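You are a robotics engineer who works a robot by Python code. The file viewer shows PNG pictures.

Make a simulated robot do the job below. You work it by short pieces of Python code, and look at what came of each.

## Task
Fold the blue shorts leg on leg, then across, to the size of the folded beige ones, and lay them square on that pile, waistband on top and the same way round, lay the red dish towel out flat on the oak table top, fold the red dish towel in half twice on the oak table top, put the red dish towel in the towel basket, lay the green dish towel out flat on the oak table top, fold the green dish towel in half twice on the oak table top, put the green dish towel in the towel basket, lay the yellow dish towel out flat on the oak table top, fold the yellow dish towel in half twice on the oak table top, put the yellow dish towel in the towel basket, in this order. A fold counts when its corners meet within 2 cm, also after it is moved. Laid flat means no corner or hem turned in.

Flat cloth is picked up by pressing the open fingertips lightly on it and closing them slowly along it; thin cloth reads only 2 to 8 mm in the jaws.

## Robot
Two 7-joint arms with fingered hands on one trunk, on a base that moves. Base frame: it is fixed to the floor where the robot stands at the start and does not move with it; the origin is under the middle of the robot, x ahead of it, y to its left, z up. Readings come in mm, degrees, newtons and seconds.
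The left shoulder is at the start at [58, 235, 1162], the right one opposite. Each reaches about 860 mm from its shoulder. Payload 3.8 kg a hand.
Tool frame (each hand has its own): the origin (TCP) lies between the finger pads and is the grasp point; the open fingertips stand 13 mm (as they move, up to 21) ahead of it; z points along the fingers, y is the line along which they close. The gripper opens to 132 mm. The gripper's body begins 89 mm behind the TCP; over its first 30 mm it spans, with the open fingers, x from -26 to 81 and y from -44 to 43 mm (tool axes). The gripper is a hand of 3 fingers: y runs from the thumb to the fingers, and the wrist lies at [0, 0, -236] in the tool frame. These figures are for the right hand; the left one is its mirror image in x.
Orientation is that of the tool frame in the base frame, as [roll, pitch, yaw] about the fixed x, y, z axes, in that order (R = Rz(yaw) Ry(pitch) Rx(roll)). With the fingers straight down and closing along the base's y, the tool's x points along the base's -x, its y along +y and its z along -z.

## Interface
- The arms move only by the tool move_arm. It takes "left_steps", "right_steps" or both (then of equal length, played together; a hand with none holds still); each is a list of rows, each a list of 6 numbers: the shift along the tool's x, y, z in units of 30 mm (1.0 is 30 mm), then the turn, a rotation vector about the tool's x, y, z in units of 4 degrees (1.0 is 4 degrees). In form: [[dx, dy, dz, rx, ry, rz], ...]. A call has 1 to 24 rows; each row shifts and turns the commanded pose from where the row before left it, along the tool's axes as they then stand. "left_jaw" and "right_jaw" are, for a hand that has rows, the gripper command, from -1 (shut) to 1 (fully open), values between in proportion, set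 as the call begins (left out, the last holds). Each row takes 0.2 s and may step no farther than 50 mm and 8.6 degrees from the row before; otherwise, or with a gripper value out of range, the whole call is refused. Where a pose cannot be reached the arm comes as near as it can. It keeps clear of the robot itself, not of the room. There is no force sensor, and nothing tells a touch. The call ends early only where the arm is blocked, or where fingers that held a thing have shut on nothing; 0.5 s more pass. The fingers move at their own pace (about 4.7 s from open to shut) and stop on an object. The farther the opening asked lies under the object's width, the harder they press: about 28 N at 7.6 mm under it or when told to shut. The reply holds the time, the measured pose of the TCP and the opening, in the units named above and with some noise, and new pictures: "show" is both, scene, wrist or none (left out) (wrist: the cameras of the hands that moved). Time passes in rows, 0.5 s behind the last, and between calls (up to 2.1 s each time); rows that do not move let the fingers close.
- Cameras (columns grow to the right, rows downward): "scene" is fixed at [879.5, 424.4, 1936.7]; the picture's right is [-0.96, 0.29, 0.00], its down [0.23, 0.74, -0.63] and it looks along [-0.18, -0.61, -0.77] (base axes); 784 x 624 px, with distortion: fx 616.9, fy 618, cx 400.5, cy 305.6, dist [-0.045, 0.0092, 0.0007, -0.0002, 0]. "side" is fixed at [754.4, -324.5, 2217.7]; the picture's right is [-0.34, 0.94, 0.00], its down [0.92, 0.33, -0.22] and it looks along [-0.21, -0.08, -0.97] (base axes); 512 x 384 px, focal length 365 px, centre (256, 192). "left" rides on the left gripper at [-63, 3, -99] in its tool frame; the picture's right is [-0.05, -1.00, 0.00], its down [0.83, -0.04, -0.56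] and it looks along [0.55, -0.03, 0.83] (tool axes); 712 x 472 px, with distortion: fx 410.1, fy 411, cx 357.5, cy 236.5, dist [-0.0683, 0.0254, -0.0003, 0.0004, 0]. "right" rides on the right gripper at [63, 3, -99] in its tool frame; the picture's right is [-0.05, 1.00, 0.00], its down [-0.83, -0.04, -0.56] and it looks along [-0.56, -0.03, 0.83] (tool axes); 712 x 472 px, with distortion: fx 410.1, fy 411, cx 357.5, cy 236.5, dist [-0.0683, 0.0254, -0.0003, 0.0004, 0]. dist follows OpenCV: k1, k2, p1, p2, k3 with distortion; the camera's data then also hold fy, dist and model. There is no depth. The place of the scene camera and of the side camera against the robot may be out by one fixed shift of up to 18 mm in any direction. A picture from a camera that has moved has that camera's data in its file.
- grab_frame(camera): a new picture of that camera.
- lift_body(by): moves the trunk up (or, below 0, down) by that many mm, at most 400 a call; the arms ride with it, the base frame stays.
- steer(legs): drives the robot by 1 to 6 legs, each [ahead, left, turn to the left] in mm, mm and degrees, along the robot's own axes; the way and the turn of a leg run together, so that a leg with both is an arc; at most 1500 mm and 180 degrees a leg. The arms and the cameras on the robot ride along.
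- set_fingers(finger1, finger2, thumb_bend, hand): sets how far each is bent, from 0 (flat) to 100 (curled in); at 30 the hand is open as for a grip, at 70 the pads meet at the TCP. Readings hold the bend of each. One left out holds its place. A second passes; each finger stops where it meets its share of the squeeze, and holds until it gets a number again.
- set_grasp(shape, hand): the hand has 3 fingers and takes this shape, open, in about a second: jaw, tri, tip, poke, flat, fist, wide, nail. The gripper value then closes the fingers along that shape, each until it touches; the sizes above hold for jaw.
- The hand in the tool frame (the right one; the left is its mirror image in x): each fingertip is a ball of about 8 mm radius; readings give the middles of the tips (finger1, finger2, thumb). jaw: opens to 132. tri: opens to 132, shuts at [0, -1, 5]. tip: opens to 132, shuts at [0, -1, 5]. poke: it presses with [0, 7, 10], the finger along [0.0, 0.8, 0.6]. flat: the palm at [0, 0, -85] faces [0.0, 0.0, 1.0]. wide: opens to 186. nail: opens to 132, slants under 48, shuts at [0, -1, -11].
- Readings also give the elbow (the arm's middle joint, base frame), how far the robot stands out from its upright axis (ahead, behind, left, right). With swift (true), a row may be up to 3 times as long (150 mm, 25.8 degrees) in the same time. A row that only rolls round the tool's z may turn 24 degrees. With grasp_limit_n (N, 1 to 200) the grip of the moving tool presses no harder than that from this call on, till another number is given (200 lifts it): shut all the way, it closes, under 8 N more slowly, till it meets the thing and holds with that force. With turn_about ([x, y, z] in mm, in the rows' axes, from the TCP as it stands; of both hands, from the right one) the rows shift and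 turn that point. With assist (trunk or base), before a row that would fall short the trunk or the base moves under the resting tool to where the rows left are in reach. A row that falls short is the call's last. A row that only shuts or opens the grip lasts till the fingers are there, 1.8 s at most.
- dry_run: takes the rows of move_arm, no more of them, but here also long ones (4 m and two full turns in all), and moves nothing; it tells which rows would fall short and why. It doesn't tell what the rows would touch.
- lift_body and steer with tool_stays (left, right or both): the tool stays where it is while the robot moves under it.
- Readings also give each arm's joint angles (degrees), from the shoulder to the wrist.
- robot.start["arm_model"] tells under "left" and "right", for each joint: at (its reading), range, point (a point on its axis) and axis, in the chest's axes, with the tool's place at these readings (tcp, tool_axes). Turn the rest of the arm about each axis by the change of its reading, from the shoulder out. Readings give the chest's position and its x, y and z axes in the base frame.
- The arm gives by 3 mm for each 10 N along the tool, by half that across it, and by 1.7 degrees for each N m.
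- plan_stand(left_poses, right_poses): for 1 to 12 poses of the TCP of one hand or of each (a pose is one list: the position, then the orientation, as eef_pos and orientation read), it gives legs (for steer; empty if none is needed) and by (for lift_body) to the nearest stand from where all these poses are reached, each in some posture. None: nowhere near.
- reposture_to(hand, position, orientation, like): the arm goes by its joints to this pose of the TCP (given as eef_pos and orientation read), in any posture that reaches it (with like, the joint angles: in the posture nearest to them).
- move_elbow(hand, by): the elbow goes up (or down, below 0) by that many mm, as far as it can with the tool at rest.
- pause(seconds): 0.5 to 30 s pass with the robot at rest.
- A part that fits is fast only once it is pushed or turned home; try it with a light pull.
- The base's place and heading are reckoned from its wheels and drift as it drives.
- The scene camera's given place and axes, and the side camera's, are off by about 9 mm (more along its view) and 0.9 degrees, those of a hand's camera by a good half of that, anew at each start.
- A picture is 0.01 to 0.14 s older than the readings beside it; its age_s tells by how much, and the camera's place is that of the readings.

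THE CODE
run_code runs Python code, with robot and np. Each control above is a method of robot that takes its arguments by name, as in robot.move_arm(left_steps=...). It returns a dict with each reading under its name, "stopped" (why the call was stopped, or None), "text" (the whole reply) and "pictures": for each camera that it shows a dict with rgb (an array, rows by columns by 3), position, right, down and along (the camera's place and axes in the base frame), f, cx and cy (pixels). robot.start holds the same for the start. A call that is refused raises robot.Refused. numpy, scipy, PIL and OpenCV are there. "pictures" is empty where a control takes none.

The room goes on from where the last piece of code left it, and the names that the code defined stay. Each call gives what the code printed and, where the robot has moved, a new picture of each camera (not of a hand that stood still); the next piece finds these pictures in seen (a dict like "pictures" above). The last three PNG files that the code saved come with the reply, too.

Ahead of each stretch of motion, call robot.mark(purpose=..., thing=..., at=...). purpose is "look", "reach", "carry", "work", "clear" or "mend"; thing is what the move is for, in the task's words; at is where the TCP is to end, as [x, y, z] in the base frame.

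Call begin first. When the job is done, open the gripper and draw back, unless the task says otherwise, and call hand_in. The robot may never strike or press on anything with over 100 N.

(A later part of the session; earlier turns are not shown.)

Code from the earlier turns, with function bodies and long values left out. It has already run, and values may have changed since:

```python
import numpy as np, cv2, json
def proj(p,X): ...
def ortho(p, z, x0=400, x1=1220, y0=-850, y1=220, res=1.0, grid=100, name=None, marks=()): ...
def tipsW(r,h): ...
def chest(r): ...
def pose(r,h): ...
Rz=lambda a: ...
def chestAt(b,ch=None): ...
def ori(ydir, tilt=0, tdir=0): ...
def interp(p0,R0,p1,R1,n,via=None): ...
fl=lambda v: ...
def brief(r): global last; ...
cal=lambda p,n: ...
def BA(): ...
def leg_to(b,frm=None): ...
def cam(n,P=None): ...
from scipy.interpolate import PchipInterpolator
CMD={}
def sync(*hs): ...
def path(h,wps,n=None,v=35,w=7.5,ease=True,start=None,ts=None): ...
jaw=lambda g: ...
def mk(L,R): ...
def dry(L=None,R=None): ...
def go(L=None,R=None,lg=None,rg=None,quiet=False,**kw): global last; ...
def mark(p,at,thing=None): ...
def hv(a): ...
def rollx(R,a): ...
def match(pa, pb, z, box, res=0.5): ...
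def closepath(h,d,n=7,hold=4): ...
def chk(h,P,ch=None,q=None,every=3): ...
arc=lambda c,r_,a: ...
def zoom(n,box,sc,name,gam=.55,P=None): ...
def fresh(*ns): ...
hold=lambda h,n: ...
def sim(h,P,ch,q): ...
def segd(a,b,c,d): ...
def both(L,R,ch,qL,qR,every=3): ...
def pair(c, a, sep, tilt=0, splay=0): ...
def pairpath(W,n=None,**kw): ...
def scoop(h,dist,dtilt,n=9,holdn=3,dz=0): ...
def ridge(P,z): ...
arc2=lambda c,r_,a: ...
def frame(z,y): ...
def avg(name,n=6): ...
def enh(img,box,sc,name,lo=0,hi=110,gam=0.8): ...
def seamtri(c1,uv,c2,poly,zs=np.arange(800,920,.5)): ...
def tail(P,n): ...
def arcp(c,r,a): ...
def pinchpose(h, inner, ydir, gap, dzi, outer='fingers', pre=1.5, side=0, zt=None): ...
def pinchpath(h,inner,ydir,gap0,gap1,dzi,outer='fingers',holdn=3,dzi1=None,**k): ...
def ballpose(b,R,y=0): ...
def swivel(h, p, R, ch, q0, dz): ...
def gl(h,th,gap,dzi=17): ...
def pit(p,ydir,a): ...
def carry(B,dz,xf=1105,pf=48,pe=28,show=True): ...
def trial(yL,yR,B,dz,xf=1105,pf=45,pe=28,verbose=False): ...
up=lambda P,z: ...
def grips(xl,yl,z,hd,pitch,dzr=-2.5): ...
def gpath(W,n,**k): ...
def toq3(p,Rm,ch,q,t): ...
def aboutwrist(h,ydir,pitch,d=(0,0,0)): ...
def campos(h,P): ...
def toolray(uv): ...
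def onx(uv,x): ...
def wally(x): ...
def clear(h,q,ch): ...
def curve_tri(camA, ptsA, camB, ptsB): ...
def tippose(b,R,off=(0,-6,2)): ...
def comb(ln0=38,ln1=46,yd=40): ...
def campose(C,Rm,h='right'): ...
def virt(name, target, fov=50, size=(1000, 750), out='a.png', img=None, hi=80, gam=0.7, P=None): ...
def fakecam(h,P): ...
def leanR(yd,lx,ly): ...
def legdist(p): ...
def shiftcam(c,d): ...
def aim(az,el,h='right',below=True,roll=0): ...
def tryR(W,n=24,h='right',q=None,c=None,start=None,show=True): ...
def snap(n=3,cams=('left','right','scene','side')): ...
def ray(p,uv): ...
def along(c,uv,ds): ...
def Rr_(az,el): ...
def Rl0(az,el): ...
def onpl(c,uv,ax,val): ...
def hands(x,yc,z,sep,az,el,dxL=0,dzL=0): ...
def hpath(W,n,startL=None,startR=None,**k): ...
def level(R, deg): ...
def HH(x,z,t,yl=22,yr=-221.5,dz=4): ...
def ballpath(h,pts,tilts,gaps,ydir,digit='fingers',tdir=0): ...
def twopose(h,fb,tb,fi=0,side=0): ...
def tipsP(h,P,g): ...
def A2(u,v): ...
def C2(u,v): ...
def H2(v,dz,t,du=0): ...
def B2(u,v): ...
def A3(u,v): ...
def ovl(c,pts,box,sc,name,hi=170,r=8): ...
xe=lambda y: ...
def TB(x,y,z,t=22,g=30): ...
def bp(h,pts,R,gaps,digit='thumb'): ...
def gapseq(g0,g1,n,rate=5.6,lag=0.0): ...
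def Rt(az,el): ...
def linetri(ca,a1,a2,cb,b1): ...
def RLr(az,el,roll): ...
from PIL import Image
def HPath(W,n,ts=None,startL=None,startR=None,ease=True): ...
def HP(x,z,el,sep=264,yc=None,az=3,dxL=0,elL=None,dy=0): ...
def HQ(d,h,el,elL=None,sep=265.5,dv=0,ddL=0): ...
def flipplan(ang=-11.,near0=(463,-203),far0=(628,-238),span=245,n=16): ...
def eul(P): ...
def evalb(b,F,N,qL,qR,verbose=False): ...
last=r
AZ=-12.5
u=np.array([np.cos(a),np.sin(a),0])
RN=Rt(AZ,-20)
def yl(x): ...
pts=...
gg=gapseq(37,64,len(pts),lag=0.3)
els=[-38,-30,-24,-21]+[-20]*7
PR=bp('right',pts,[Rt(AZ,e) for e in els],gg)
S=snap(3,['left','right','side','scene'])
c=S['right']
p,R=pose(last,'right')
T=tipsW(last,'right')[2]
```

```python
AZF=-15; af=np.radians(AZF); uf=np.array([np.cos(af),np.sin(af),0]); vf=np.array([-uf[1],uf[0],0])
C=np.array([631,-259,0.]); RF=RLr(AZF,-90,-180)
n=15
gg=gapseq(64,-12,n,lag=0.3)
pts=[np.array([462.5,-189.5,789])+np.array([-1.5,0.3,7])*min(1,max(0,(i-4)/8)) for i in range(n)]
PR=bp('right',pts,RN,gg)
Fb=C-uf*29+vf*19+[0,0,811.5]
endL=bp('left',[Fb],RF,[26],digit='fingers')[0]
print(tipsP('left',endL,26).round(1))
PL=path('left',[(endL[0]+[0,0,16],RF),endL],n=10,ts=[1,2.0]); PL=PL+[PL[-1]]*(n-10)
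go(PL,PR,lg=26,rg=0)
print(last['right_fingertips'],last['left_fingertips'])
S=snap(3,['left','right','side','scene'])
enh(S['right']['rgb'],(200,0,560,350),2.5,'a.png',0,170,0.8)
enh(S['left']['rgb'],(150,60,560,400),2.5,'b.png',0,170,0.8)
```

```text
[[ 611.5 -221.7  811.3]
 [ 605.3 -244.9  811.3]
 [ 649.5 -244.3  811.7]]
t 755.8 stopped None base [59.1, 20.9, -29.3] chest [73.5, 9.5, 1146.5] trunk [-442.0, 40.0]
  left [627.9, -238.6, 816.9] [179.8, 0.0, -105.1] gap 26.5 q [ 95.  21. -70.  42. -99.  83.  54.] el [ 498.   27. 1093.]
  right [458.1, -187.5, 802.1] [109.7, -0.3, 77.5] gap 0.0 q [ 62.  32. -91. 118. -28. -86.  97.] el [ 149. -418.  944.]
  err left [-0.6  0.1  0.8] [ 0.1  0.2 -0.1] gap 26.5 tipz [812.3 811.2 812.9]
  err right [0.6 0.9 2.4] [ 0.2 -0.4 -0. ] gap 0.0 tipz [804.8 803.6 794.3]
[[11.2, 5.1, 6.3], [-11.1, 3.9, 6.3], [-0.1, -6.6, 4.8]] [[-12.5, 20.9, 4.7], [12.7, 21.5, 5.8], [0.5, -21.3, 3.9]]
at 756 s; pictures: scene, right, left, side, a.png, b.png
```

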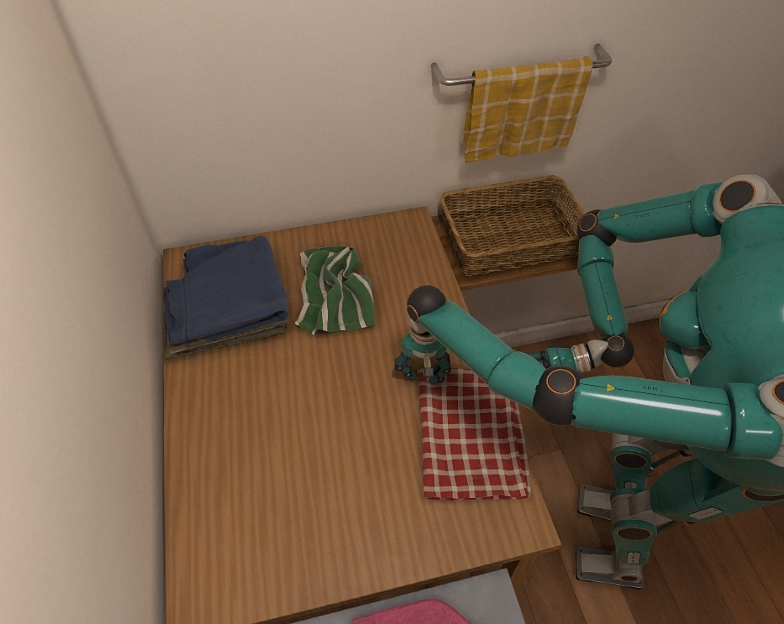

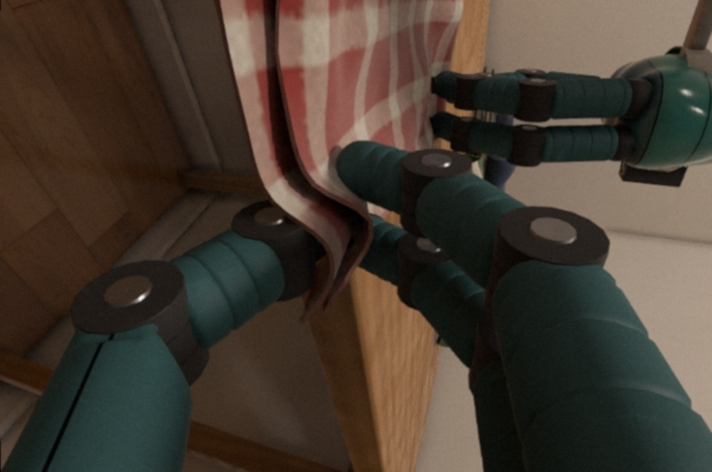

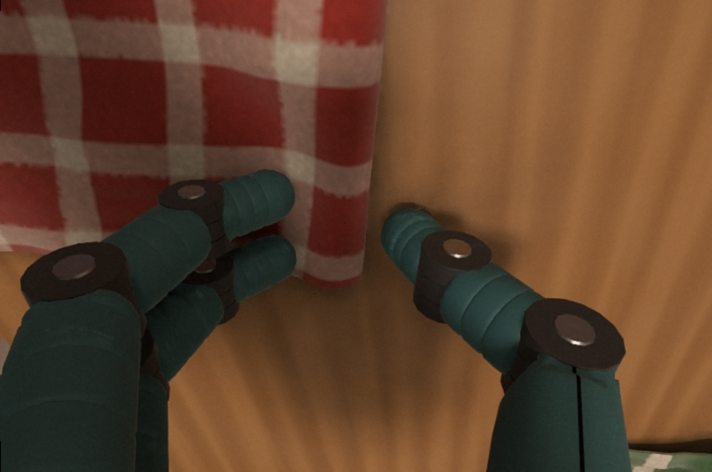

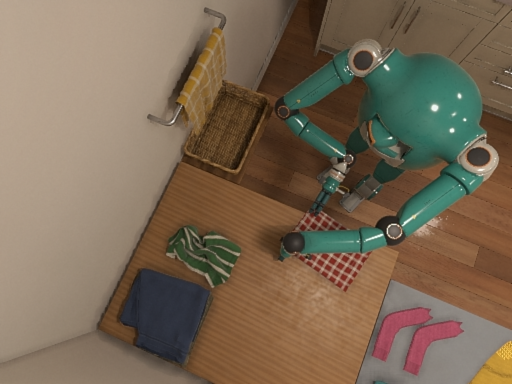

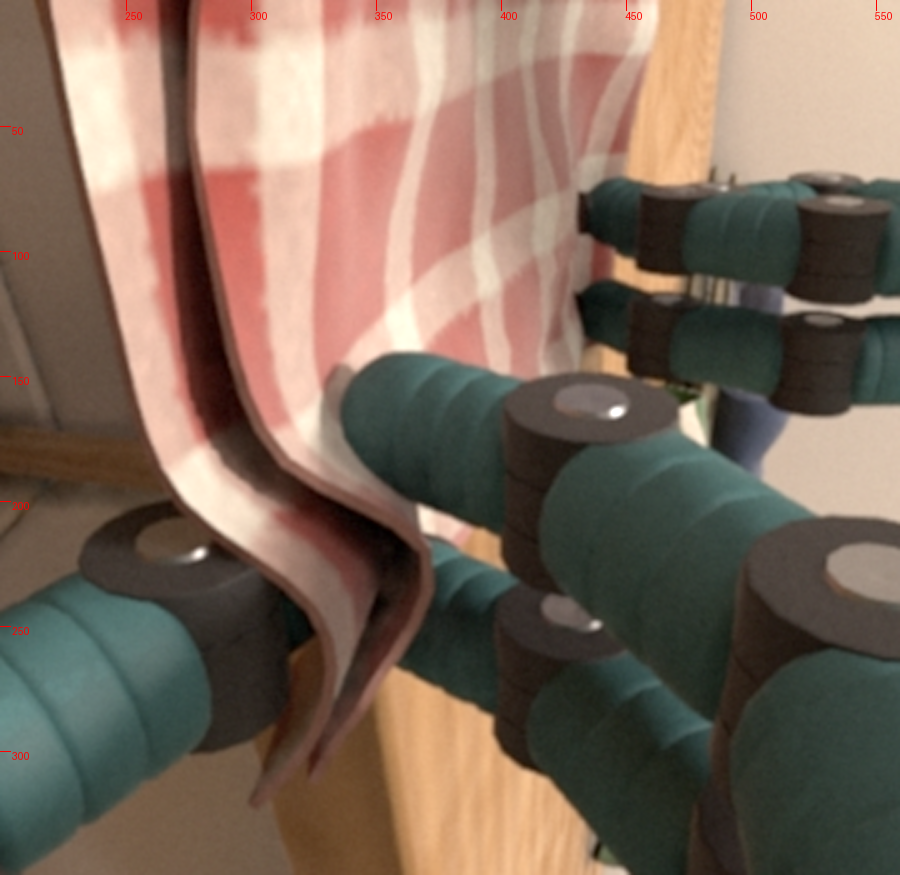

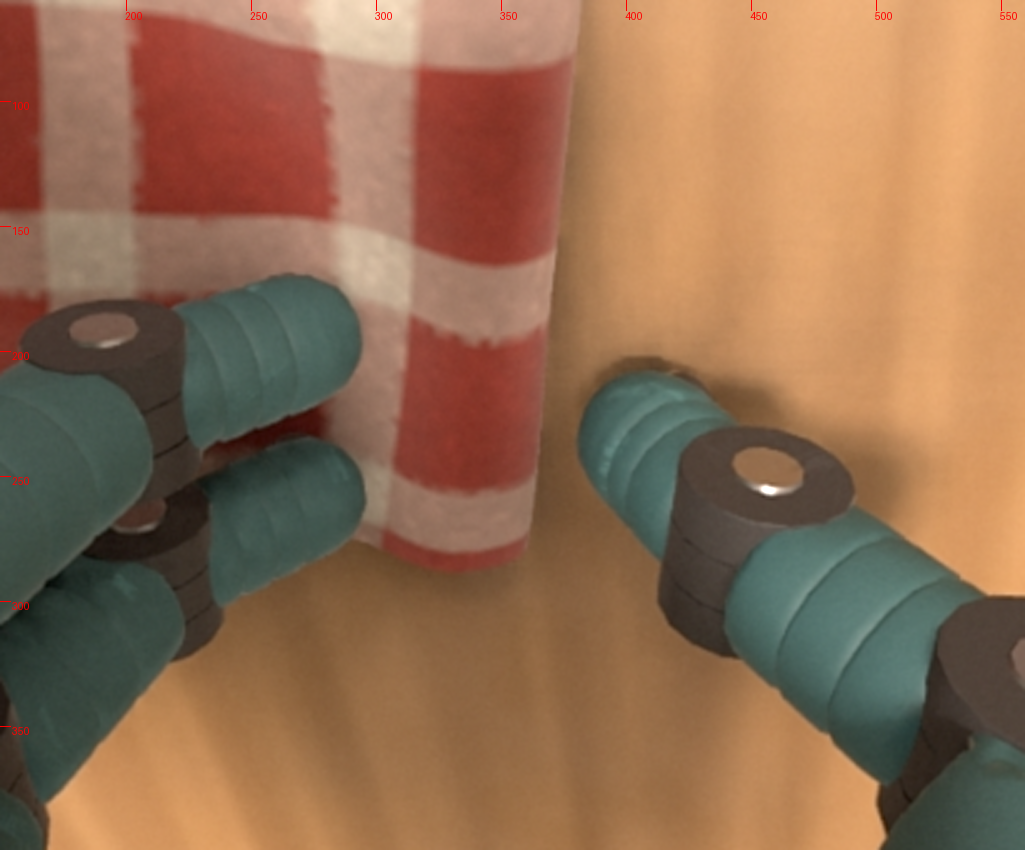

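```python
n=9
gg=gapseq(26,-10,n,lag=0.3)
pts=[Fb+uf*6*min(1,(i+1)/5)+[0,0,0.8*min(1,max(0,i-4)/3)] for i in range(n)]
PL=bp('left',pts,RF,gg,digit='fingers')
go(PL,None,lg=0)
print(last['right_fingertips'],last['left_fingertips'])
S=snap(3,['left','right','side','scene'])
enh(S['right']['rgb'],(330,20,520,200),5,'a.png',0,170,0.8)
enh(S['left']['rgb'],(150,60,560,400),2.5,'b.png',0,170,0.8)
```

```text
t 759.1 stopped None base [59.1, 20.9, -29.3] chest [73.5, 9.4, 1146.5] trunk [-442.0, 40.0]
  left [617.1, -235.7, 817.6] [179.9, 0.1, -105.1] gap 0.0 q [  94.   23.  -70.   49. -100.   84.   58.] el [ 504.   38. 1092.]
  right [457.8, -187.9, 802.1] [109.7, -0.3, 77.4] gap 0.0 q [ 62.  32. -91. 118. -28. -86.  97.] el [ 149. -418.  944.]
  err left [ 0.2 -0.2  0.7] [ 0.1  0.1 -0.1] gap 0.0 tipz [812.5 814.4 814.5]
[[11.2, 5.1, 6.3], [-11.1, 3.9, 6.3], [-0.1, -6.6, 4.8]] [[-12.6, 6.9, 5.1], [11.8, 9.3, 3.2], [-0.2, -2.2, 3.1]]
at 759 s; pictures: scene, left, side, a.png, b.png
```

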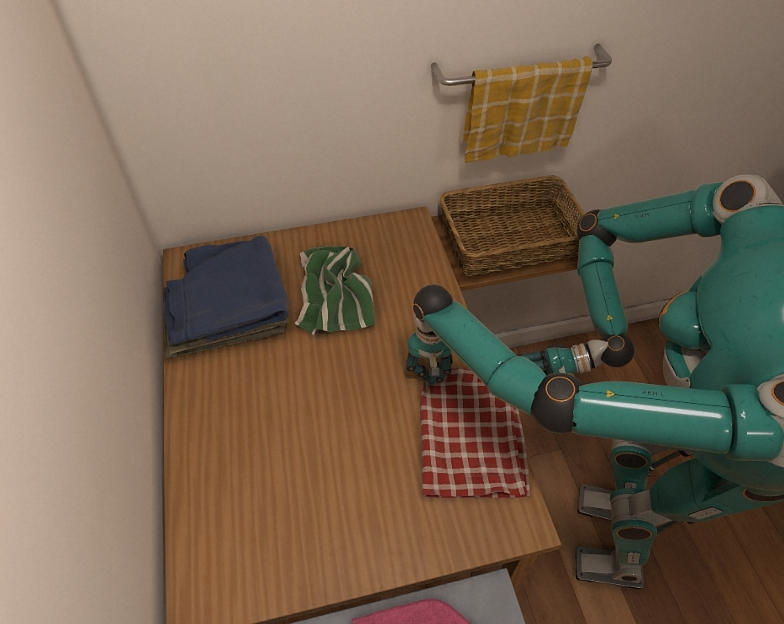

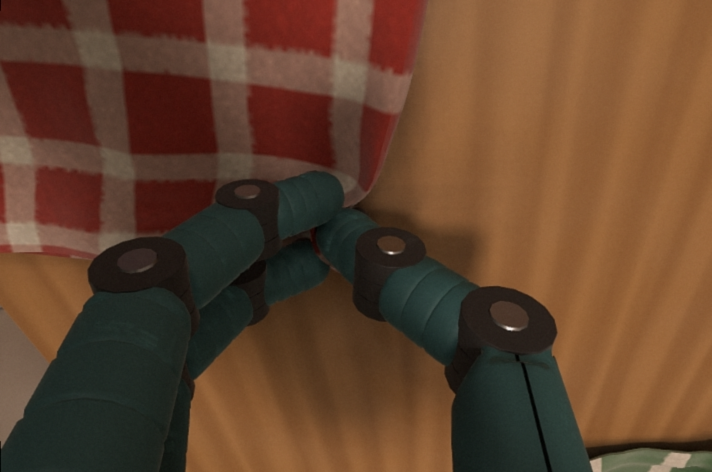

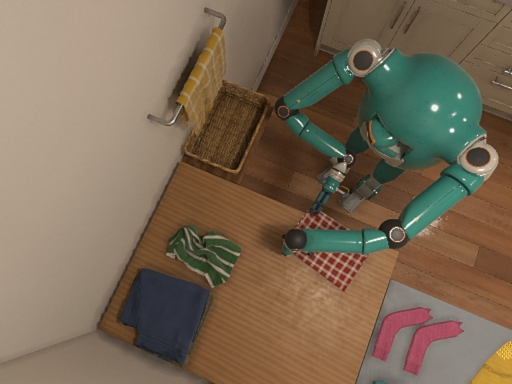

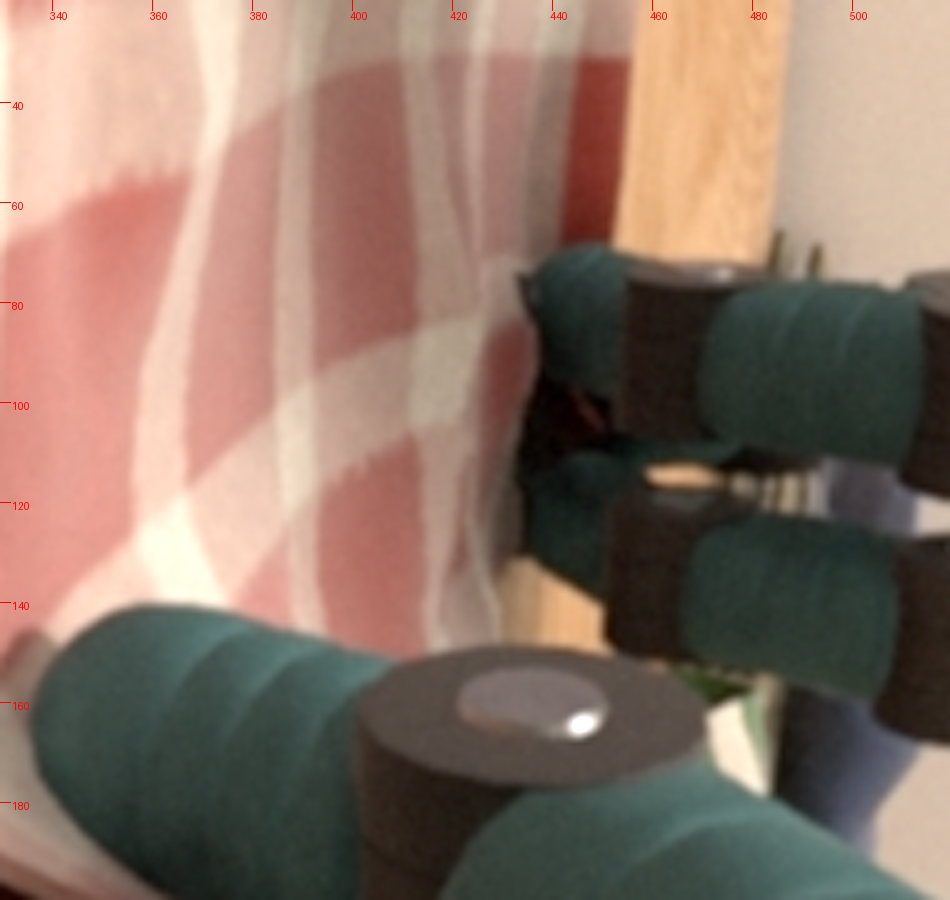

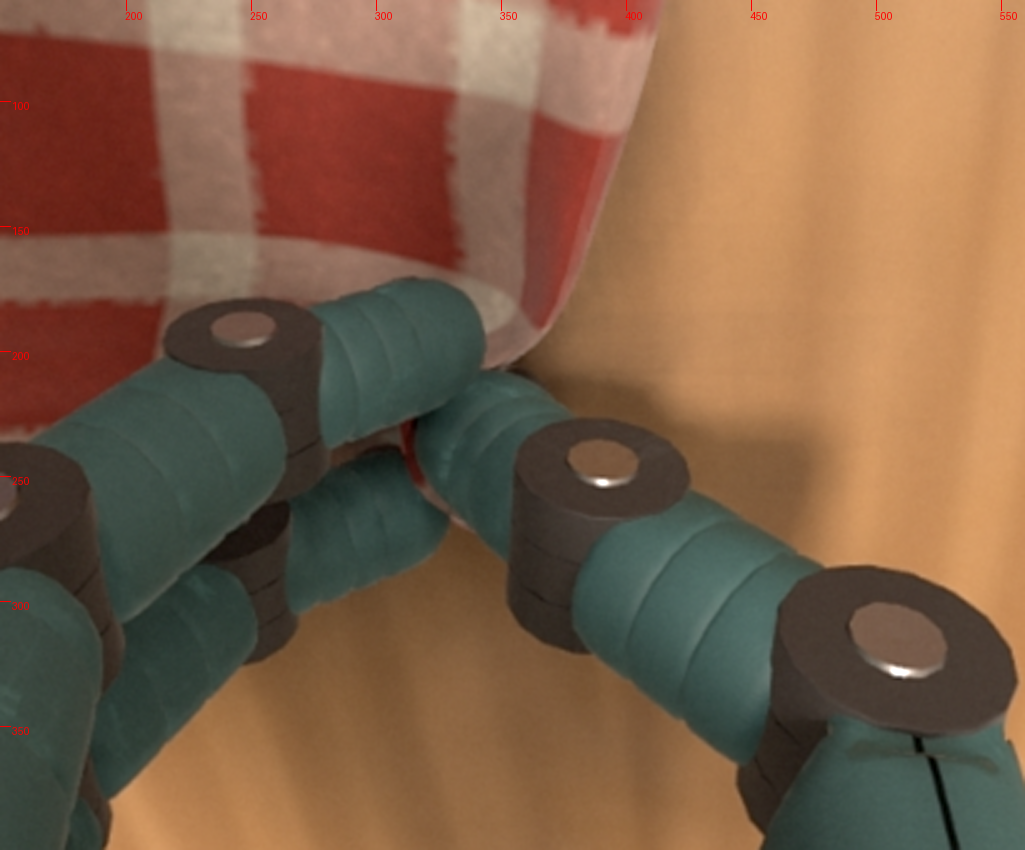

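```python
S=snap(5,['scene','side'])
ortho(S['scene'],804,440,740,-280,120,0.4,20,'a.png')
enh(S['scene']['rgb'],(410,450,545,510),8,'b.png',0,170,0.8)
ovl(S['scene'],list(tipsW(last,'left')),(390,340,470,400),10,'c.png')
```

```text
at 759 s; pictures: a.png, b.png, c.png
```

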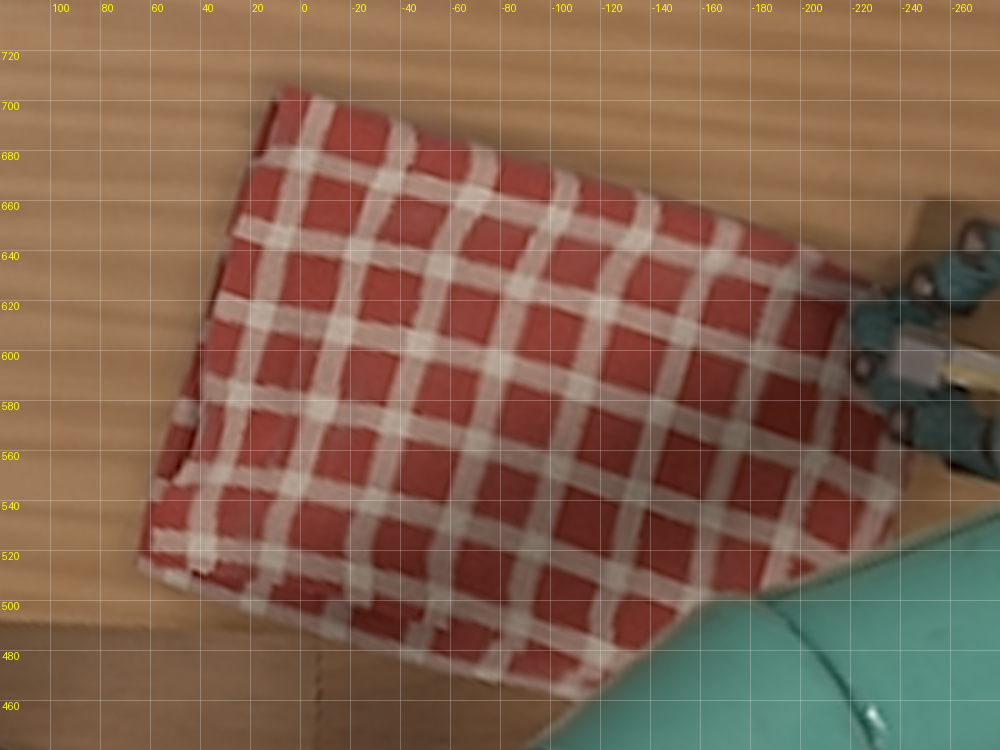

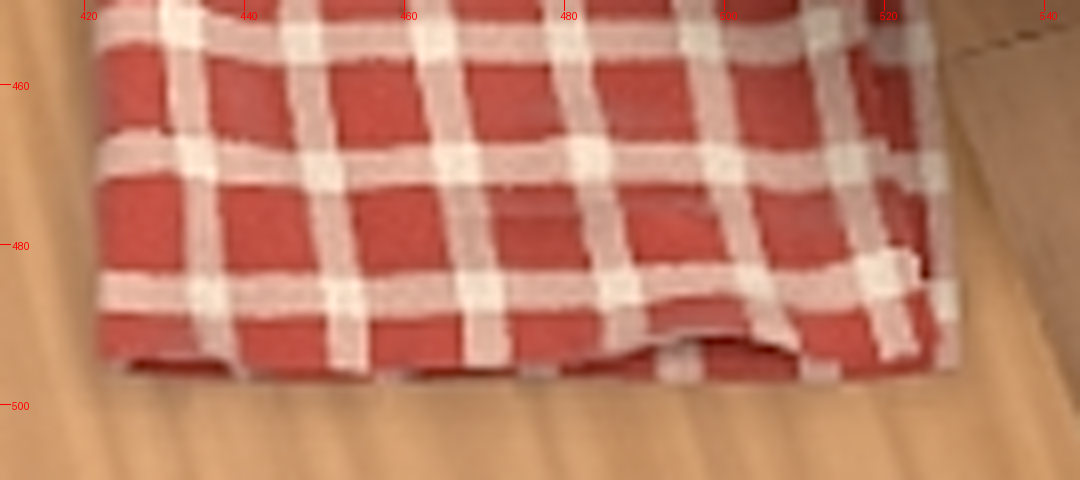

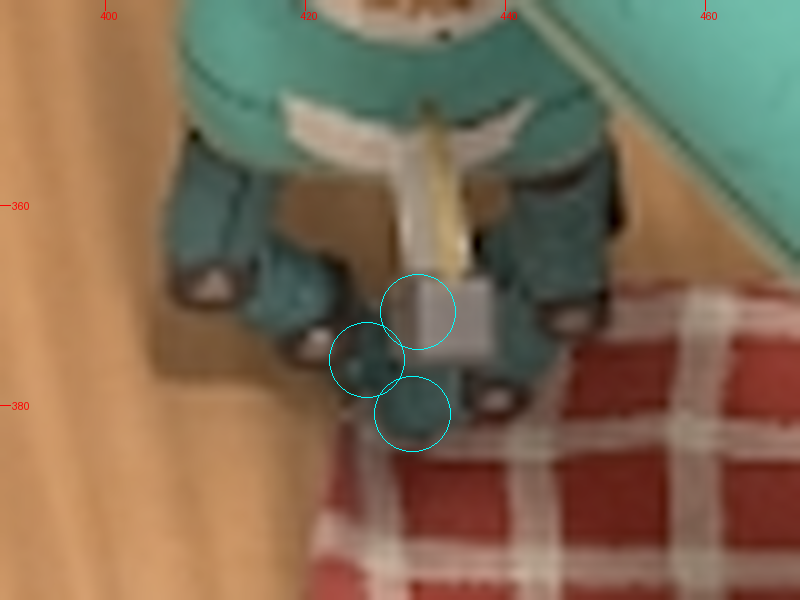

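```python
A0=np.array([512.5,65,0.]); ANG=-16.2; aa=np.radians(ANG); uu=np.array([np.cos(aa),np.sin(aa),0]); vv=np.array([-uu[1],uu[0],0])
pN,pF=CMD['right'][0],CMD['left'][0]
print((pN-A0)@uu,(pN-A0)@vv,(pF-A0)@uu,(pF-A0)@vv,pN,pF)
tt=[0,.15,.3,.42,.5,.58,.7,.85,1]
fv=PchipInterpolator(tt,[-258.5,-250,-222,-180,-148,-122,-92,-68,-56]); fh=PchipInterpolator(tt,[0,15,46,85,101,92,62,36,25])
def flip(t):
    v_,h_=float(fv(t)),float(fh(t))
    N=(A0+uu*(18+8*min(1,t*1.3))+vv*v_+[0,0,800+h_+2*t],Rt(AZ+(ANG-AZ)*t,-20-28*t)@Rz(-172*t))
    F=(A0+uu*184+vv*(v_-1)+[0,0,817+h_*0.93-6*t],RLr(AZF+(ANG-AZF)*t,-90,-180)@Rz(178*t))
    return F,N
st=np.r_[.5,np.ones(10),.5]; ts1=np.cumsum(st)/st.sum()*0.5
st=np.r_[.5,np.ones(10),.5]; ts2=0.5+np.cumsum(st)/st.sum()*0.5
FP=[flip(t) for t in np.r_[ts1,ts2]]
ch=chest(last); qL=np.array(last['left_joint angles']); qR=np.array(last['right_joint angles'])
both([x[0] for x in FP],[x[1] for x in FP],ch,qL,qR,3)
if dry([x[0] for x in FP],[x[1] for x in FP]):
    mark('work',list(FP[-1][1][0].round()))
    go([x[0] for x in FP[:12]],[x[1] for x in FP[:12]])
    print(last['right_fingertips'],last['left_fingertips'])
    S=snap(3,['left','right','side','scene'])
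    enh(S['scene']['rgb'],(390,300,560,510),5,'a.png',0,170,0.8)
```

```text
17.935844864998852 -258.70287921245915 184.09433466718994 -259.4914407793609 [ 457.5 -188.4  799.7] [ 616.9 -235.5  816.9]
0 L 0 [ 617. -235.  818.] [ 94.  24. -70.  49. -99.  84.  54.] R 0 [ 458. -188.  801.] [ 64.  32. -92. 118. -26. -86.  94.] elR [ 155. -419.  949.] d 294
3 L 0 [ 619. -227.  831.] [ 94.  26. -71.  53. -98.  84.  31.] R 0 [ 462. -180.  817.] [ 73.  31. -95. 121. -16. -91.  74.] elR [ 193. -416.  985.] d 291
6 L 0 [ 627. -202.  857.] [ 95.  33. -71.  61. -96.  87.   8.] R 0 [ 470. -155.  845.] [ 84.  27. -96. 122.  -2. -96.  55.] elR [ 239. -395. 1030.] d 286
9 L 0 [ 640. -156.  896.] [ 96.  42. -69.  70. -94.  90. -15.] R 0 [ 485. -110.  889.] [ 96.  20. -94. 120.  16. -99.  36.] elR [ 285. -351. 1087.] d 275
12 L 0 [ 650. -122.  907.] [ 95.  48. -68.  75. -92.  90. -33.] R 0 [496. -76. 901.] [103.  14. -93. 115.  25. -97.  23.] elR [ 305. -315. 1117.] d 269
15 L 0 [661. -84. 880.] [ 91.  53. -69.  79. -93.  87. -59.] R 0 [508. -39. 874.] [108.   7. -97. 105.  33. -90.   5.] elR [ 318. -268. 1133.] d 266
18 L 0 [668. -59. 853.] [ 87.  56. -70.  80. -94.  84. -85.] R 0 [517. -14. 845.] [ 112.    1. -101.   97.   40.  -83.  -16.] elR [ 322. -231. 1144.] d 262
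21 L 0 [672. -45. 838.] [  86.   57.  -71.   80.  -94.   82. -111.] R 0 [521.  -0. 830.] [ 116.   -3. -104.   91.   48.  -75.  -38.] elR [ 322. -205. 1159.] d 254
23 L 0 [673. -41. 834.] [  85.   57.  -71.   81.  -94.   81. -124.] R 0 [522.   4. 827.] [ 118.   -4. -105.   89.   52.  -72.  -50.] elR [ 322. -197. 1168.] d 249
every row is in reach
t 762.0 stopped None base [59.1, 20.9, -29.3] chest [73.8, 9.1, 1146.4] trunk [-442.0, 40.0]
  left [647.8, -129.4, 908.2] [-179.9, -0.2, 165.4] gap 0.0 q [ 95.  47. -69.  74. -92.  90. -28.] el [ 549.  153. 1143.]
  right [492.7, -82.9, 901.9] [173.9, 55.7, 158.5] gap 0.0 q [102.  16. -92. 117.  24. -98.  27.] el [ 302. -324. 1112.]
  err left [0.2 0.  0.3] [-0.   0.2  0. ] gap 0.0 tipz [906.9 905.  906.9]
  err right [-0.8  0.7 -0.1] [0.1 0.  0.1] gap 0.0 tipz [888.8 907.8 899.6]
[[12.1, 2.1, 5.8], [-11.1, 3.9, 6.3], [-0.1, -6.0, 3.6]] [[-12.2, -5.0, 1.3], [11.8, 9.3, 3.2], [0.6, 0.9, 1.3]]
at 762 s; pictures: scene, right, left, side, a.png
```

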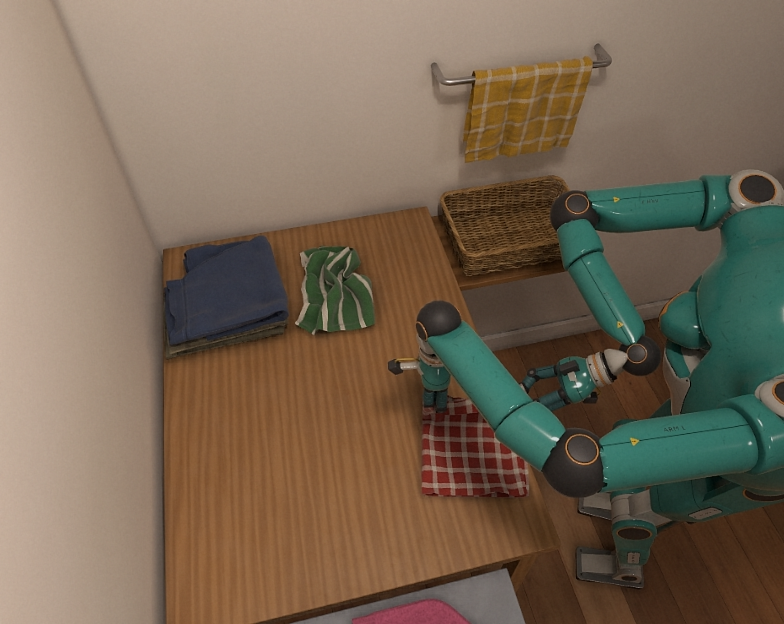

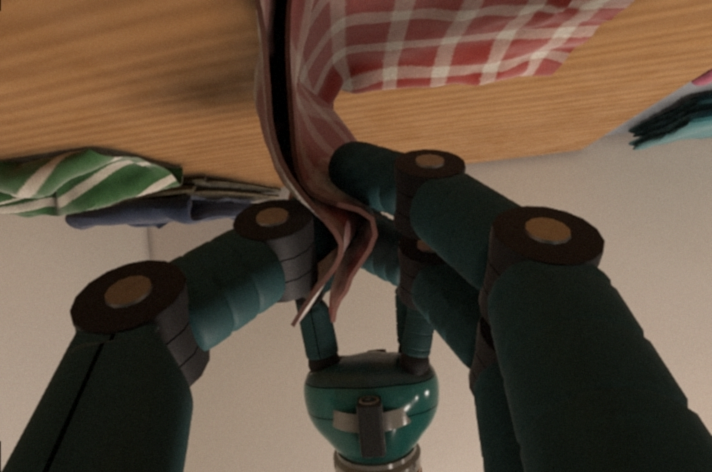

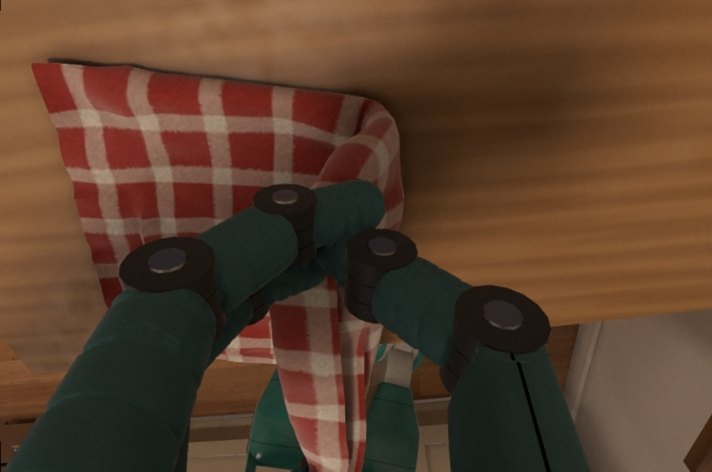

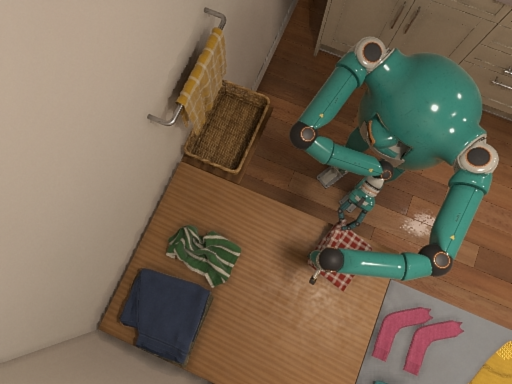

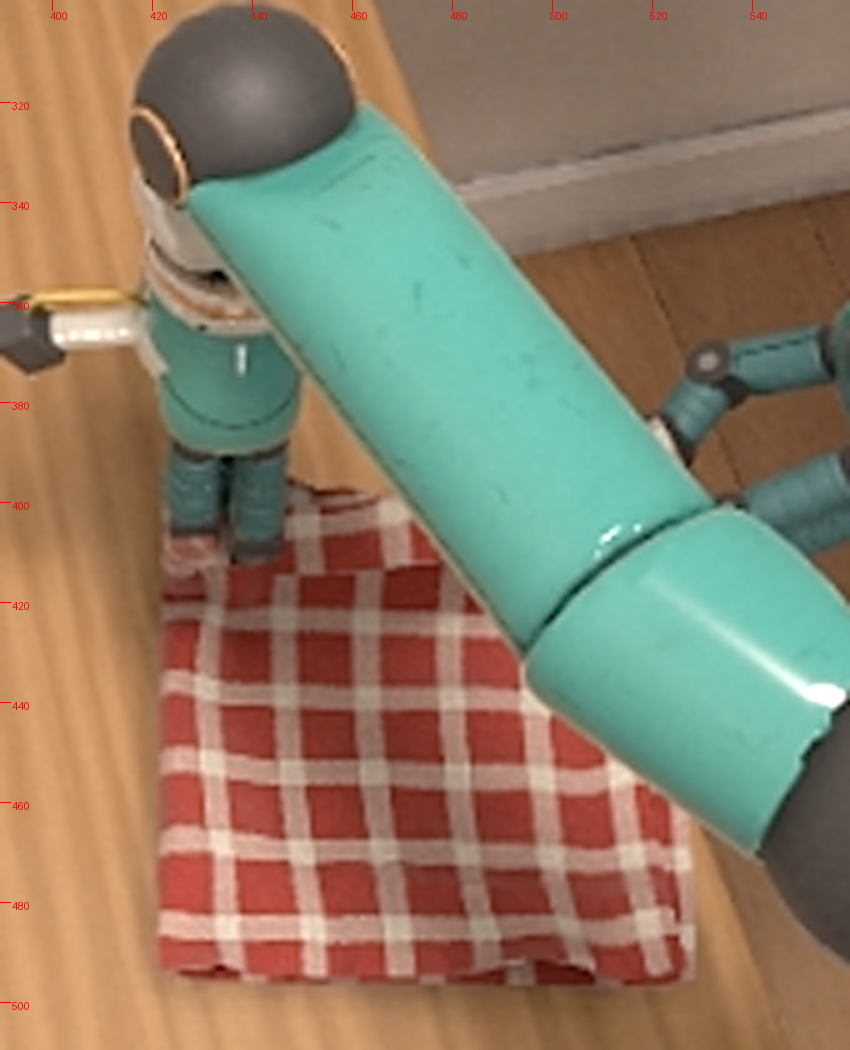

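```python
go([x[0] for x in FP[12:]],[x[1] for x in FP[12:]])
print(last['right_fingertips'],last['left_fingertips'])
S=snap(3,['left','right','side','scene'])
enh(S['scene']['rgb'],(390,380,560,520),6,'a.png',0,170,0.8)
enh(S['side']['rgb'],(300,200,400,310),8,'b.png',0,170,0.8)
```

```text
t 764.8 stopped None base [59.1, 20.9, -29.3] chest [73.9, 9.1, 1146.1] trunk [-442.0, 40.0]
  left [673.6, -41.1, 834.9] [180.0, 0.1, 75.8] gap 0.0 q [  85.   58.  -70.   81.  -94.   82. -124.] el [ 548.  227. 1117.]
  right [521.6, 3.8, 826.9] [-138.3, 5.3, -112.2] gap 0.0 q [ 119.   -4. -106.   89.   52.  -72.  -50.] el [ 322. -195. 1171.]
  err left [ 0.3 -0.   0.6] [-0.1  0.  -0. ] gap 0.0 tipz [833.6 831.  834. ]
  err right [-0.2 -0.2 -0.1] [-0.  0. -0.] gap 0.0 tipz [821.9 820.7 828.2]
[[11.6, 0.6, 4.8], [-11.1, 3.9, 6.3], [-0.1, -6.0, 3.6]] [[-12.2, -5.0, 1.3], [12.4, 10.2, 3.9], [0.2, 2.4, 0.9]]
at 765 s; pictures: scene, right, left, side, a.png, b.png
```

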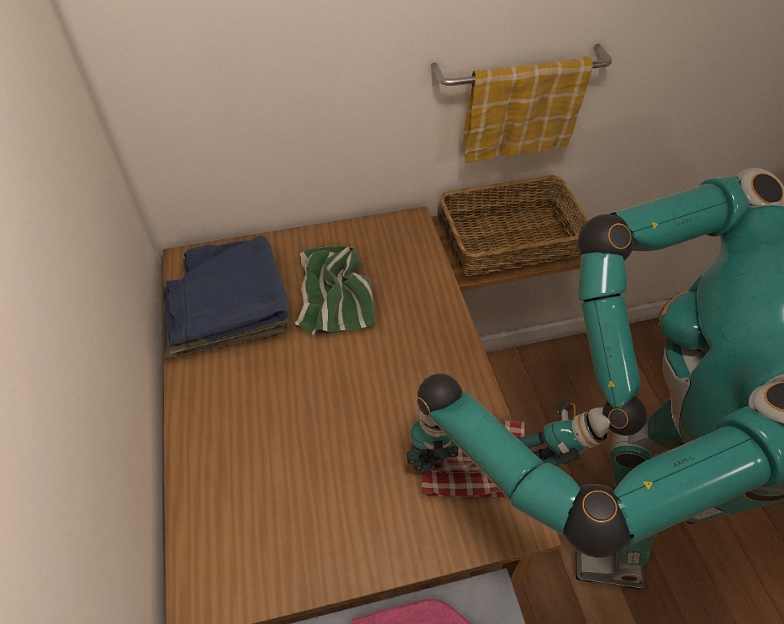

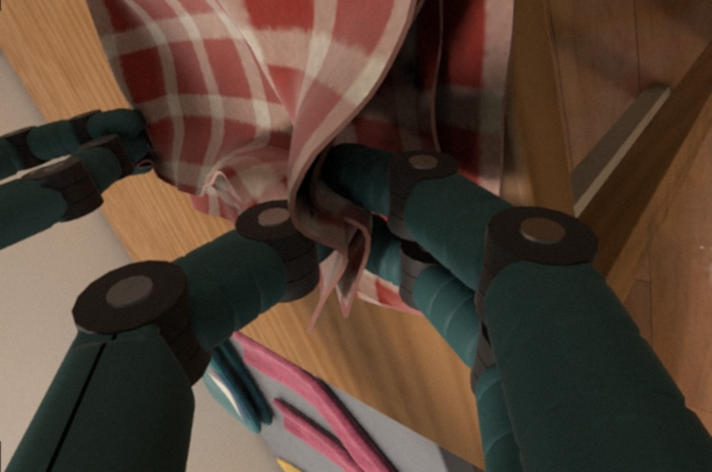

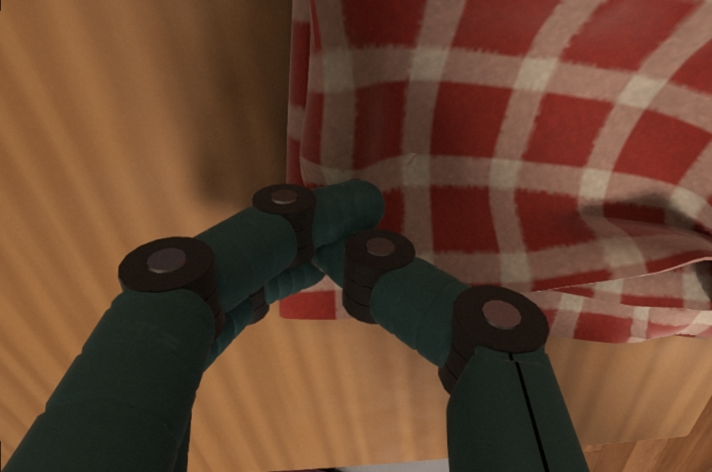

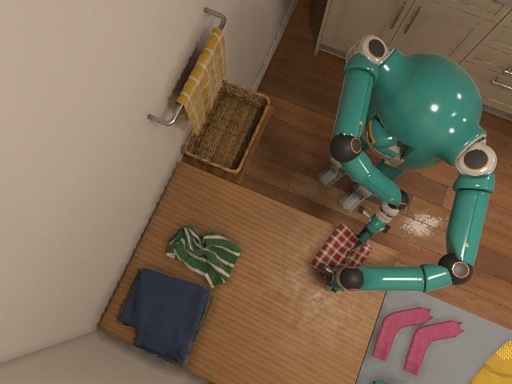

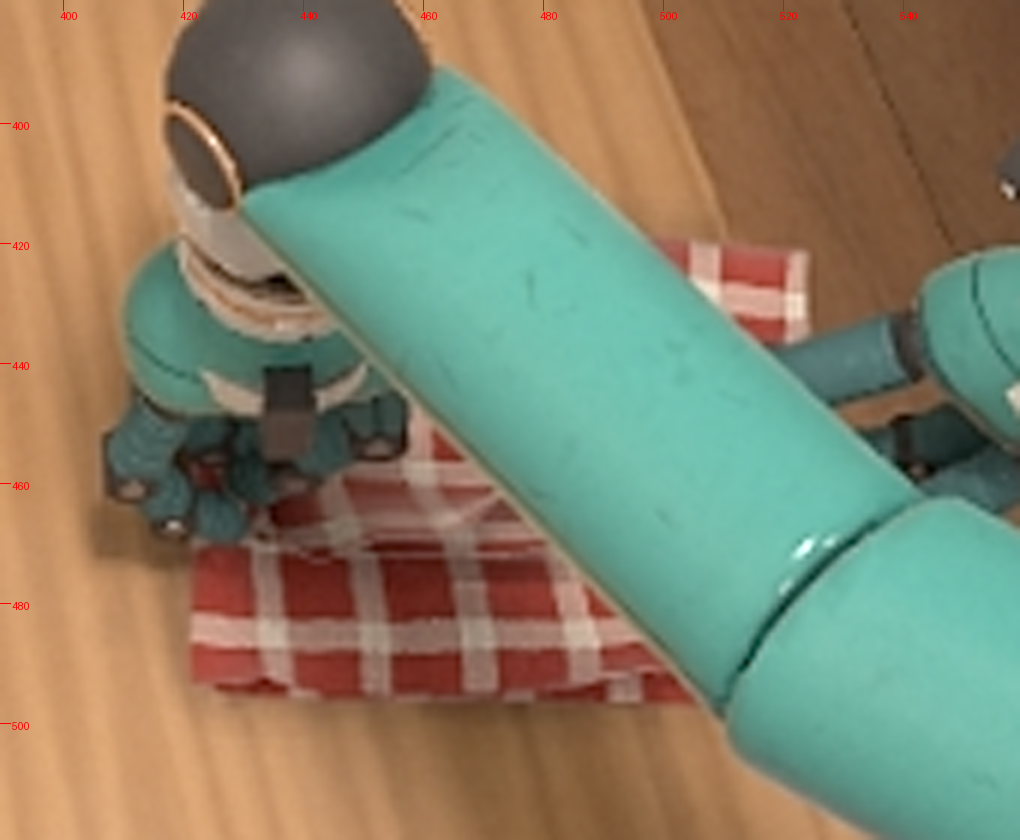

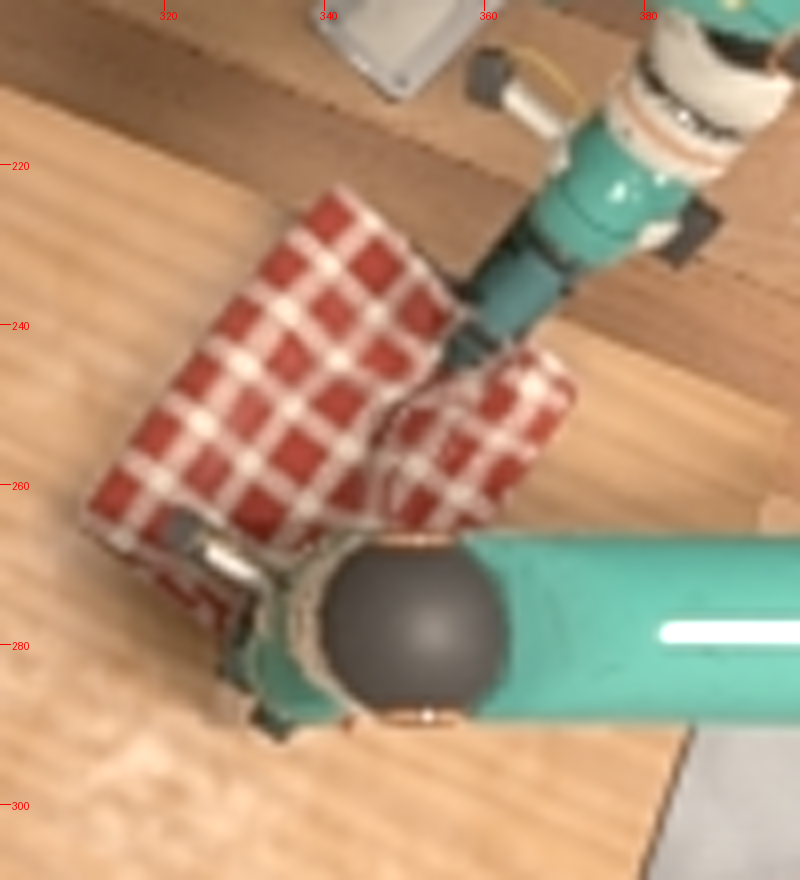

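```python
import cv2
from PIL import ImageDraw
def orthoF(cam,z,O,ang,u0,u1,v0,v1,res,grid,name,hi=170):
    a=np.radians(ang); U=np.array([np.cos(a),np.sin(a),0]); V=np.array([-U[1],U[0],0])
    us=np.arange(u1,u0,-res); vs=np.arange(v1,v0,-res)
    UU,VV=np.meshgrid(us,vs,indexing='ij')
    X=np.array([O[0],O[1],z])+UU[...,None]*U+VV[...,None]*V
    uv=np.array(proj(cam,X.reshape(-1,3))).reshape(*UU.shape,2).astype(np.float32)
    im=cv2.remap(np.asarray(cam['rgb'],np.float32),uv[...,0],uv[...,1],cv2.INTER_CUBIC)
    im=(np.clip(im/hi,0,1)**.8*255).astype(np.uint8); I=Image.fromarray(im); d=ImageDraw.Draw(I,'RGBA')
    for x in np.arange(np.ceil(u0/grid)*grid,u1,grid):
        r_=(u1-x)/res; d.line([(0,r_),(I.width,r_)],fill=(0,255,255,90)); d.text((2,r_+1),'%d'%x,fill=(255,255,0,255))
    for y in np.arange(np.ceil(v0/grid)*grid,v1,grid):
        c_=(v1-y)/res; d.line([(c_,0),(c_,I.height)],fill=(0,255,255,90)); d.text((c_+2,2),'%d'%y,fill=(255,255,0,255))
    I.save(name)
orthoF(S['left'],810,A0,ANG,-30,230,-170,30,0.25,20,'a.png',150)
orthoF(S['side'],810,A0,ANG,-30,230,-170,30,0.25,20,'b.png',230)
enh(S['right']['rgb'],(60,0,560,350),2.2,'c.png',0,150,0.7)
```

```text
at 765 s; pictures: a.png, b.png, c.png
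```

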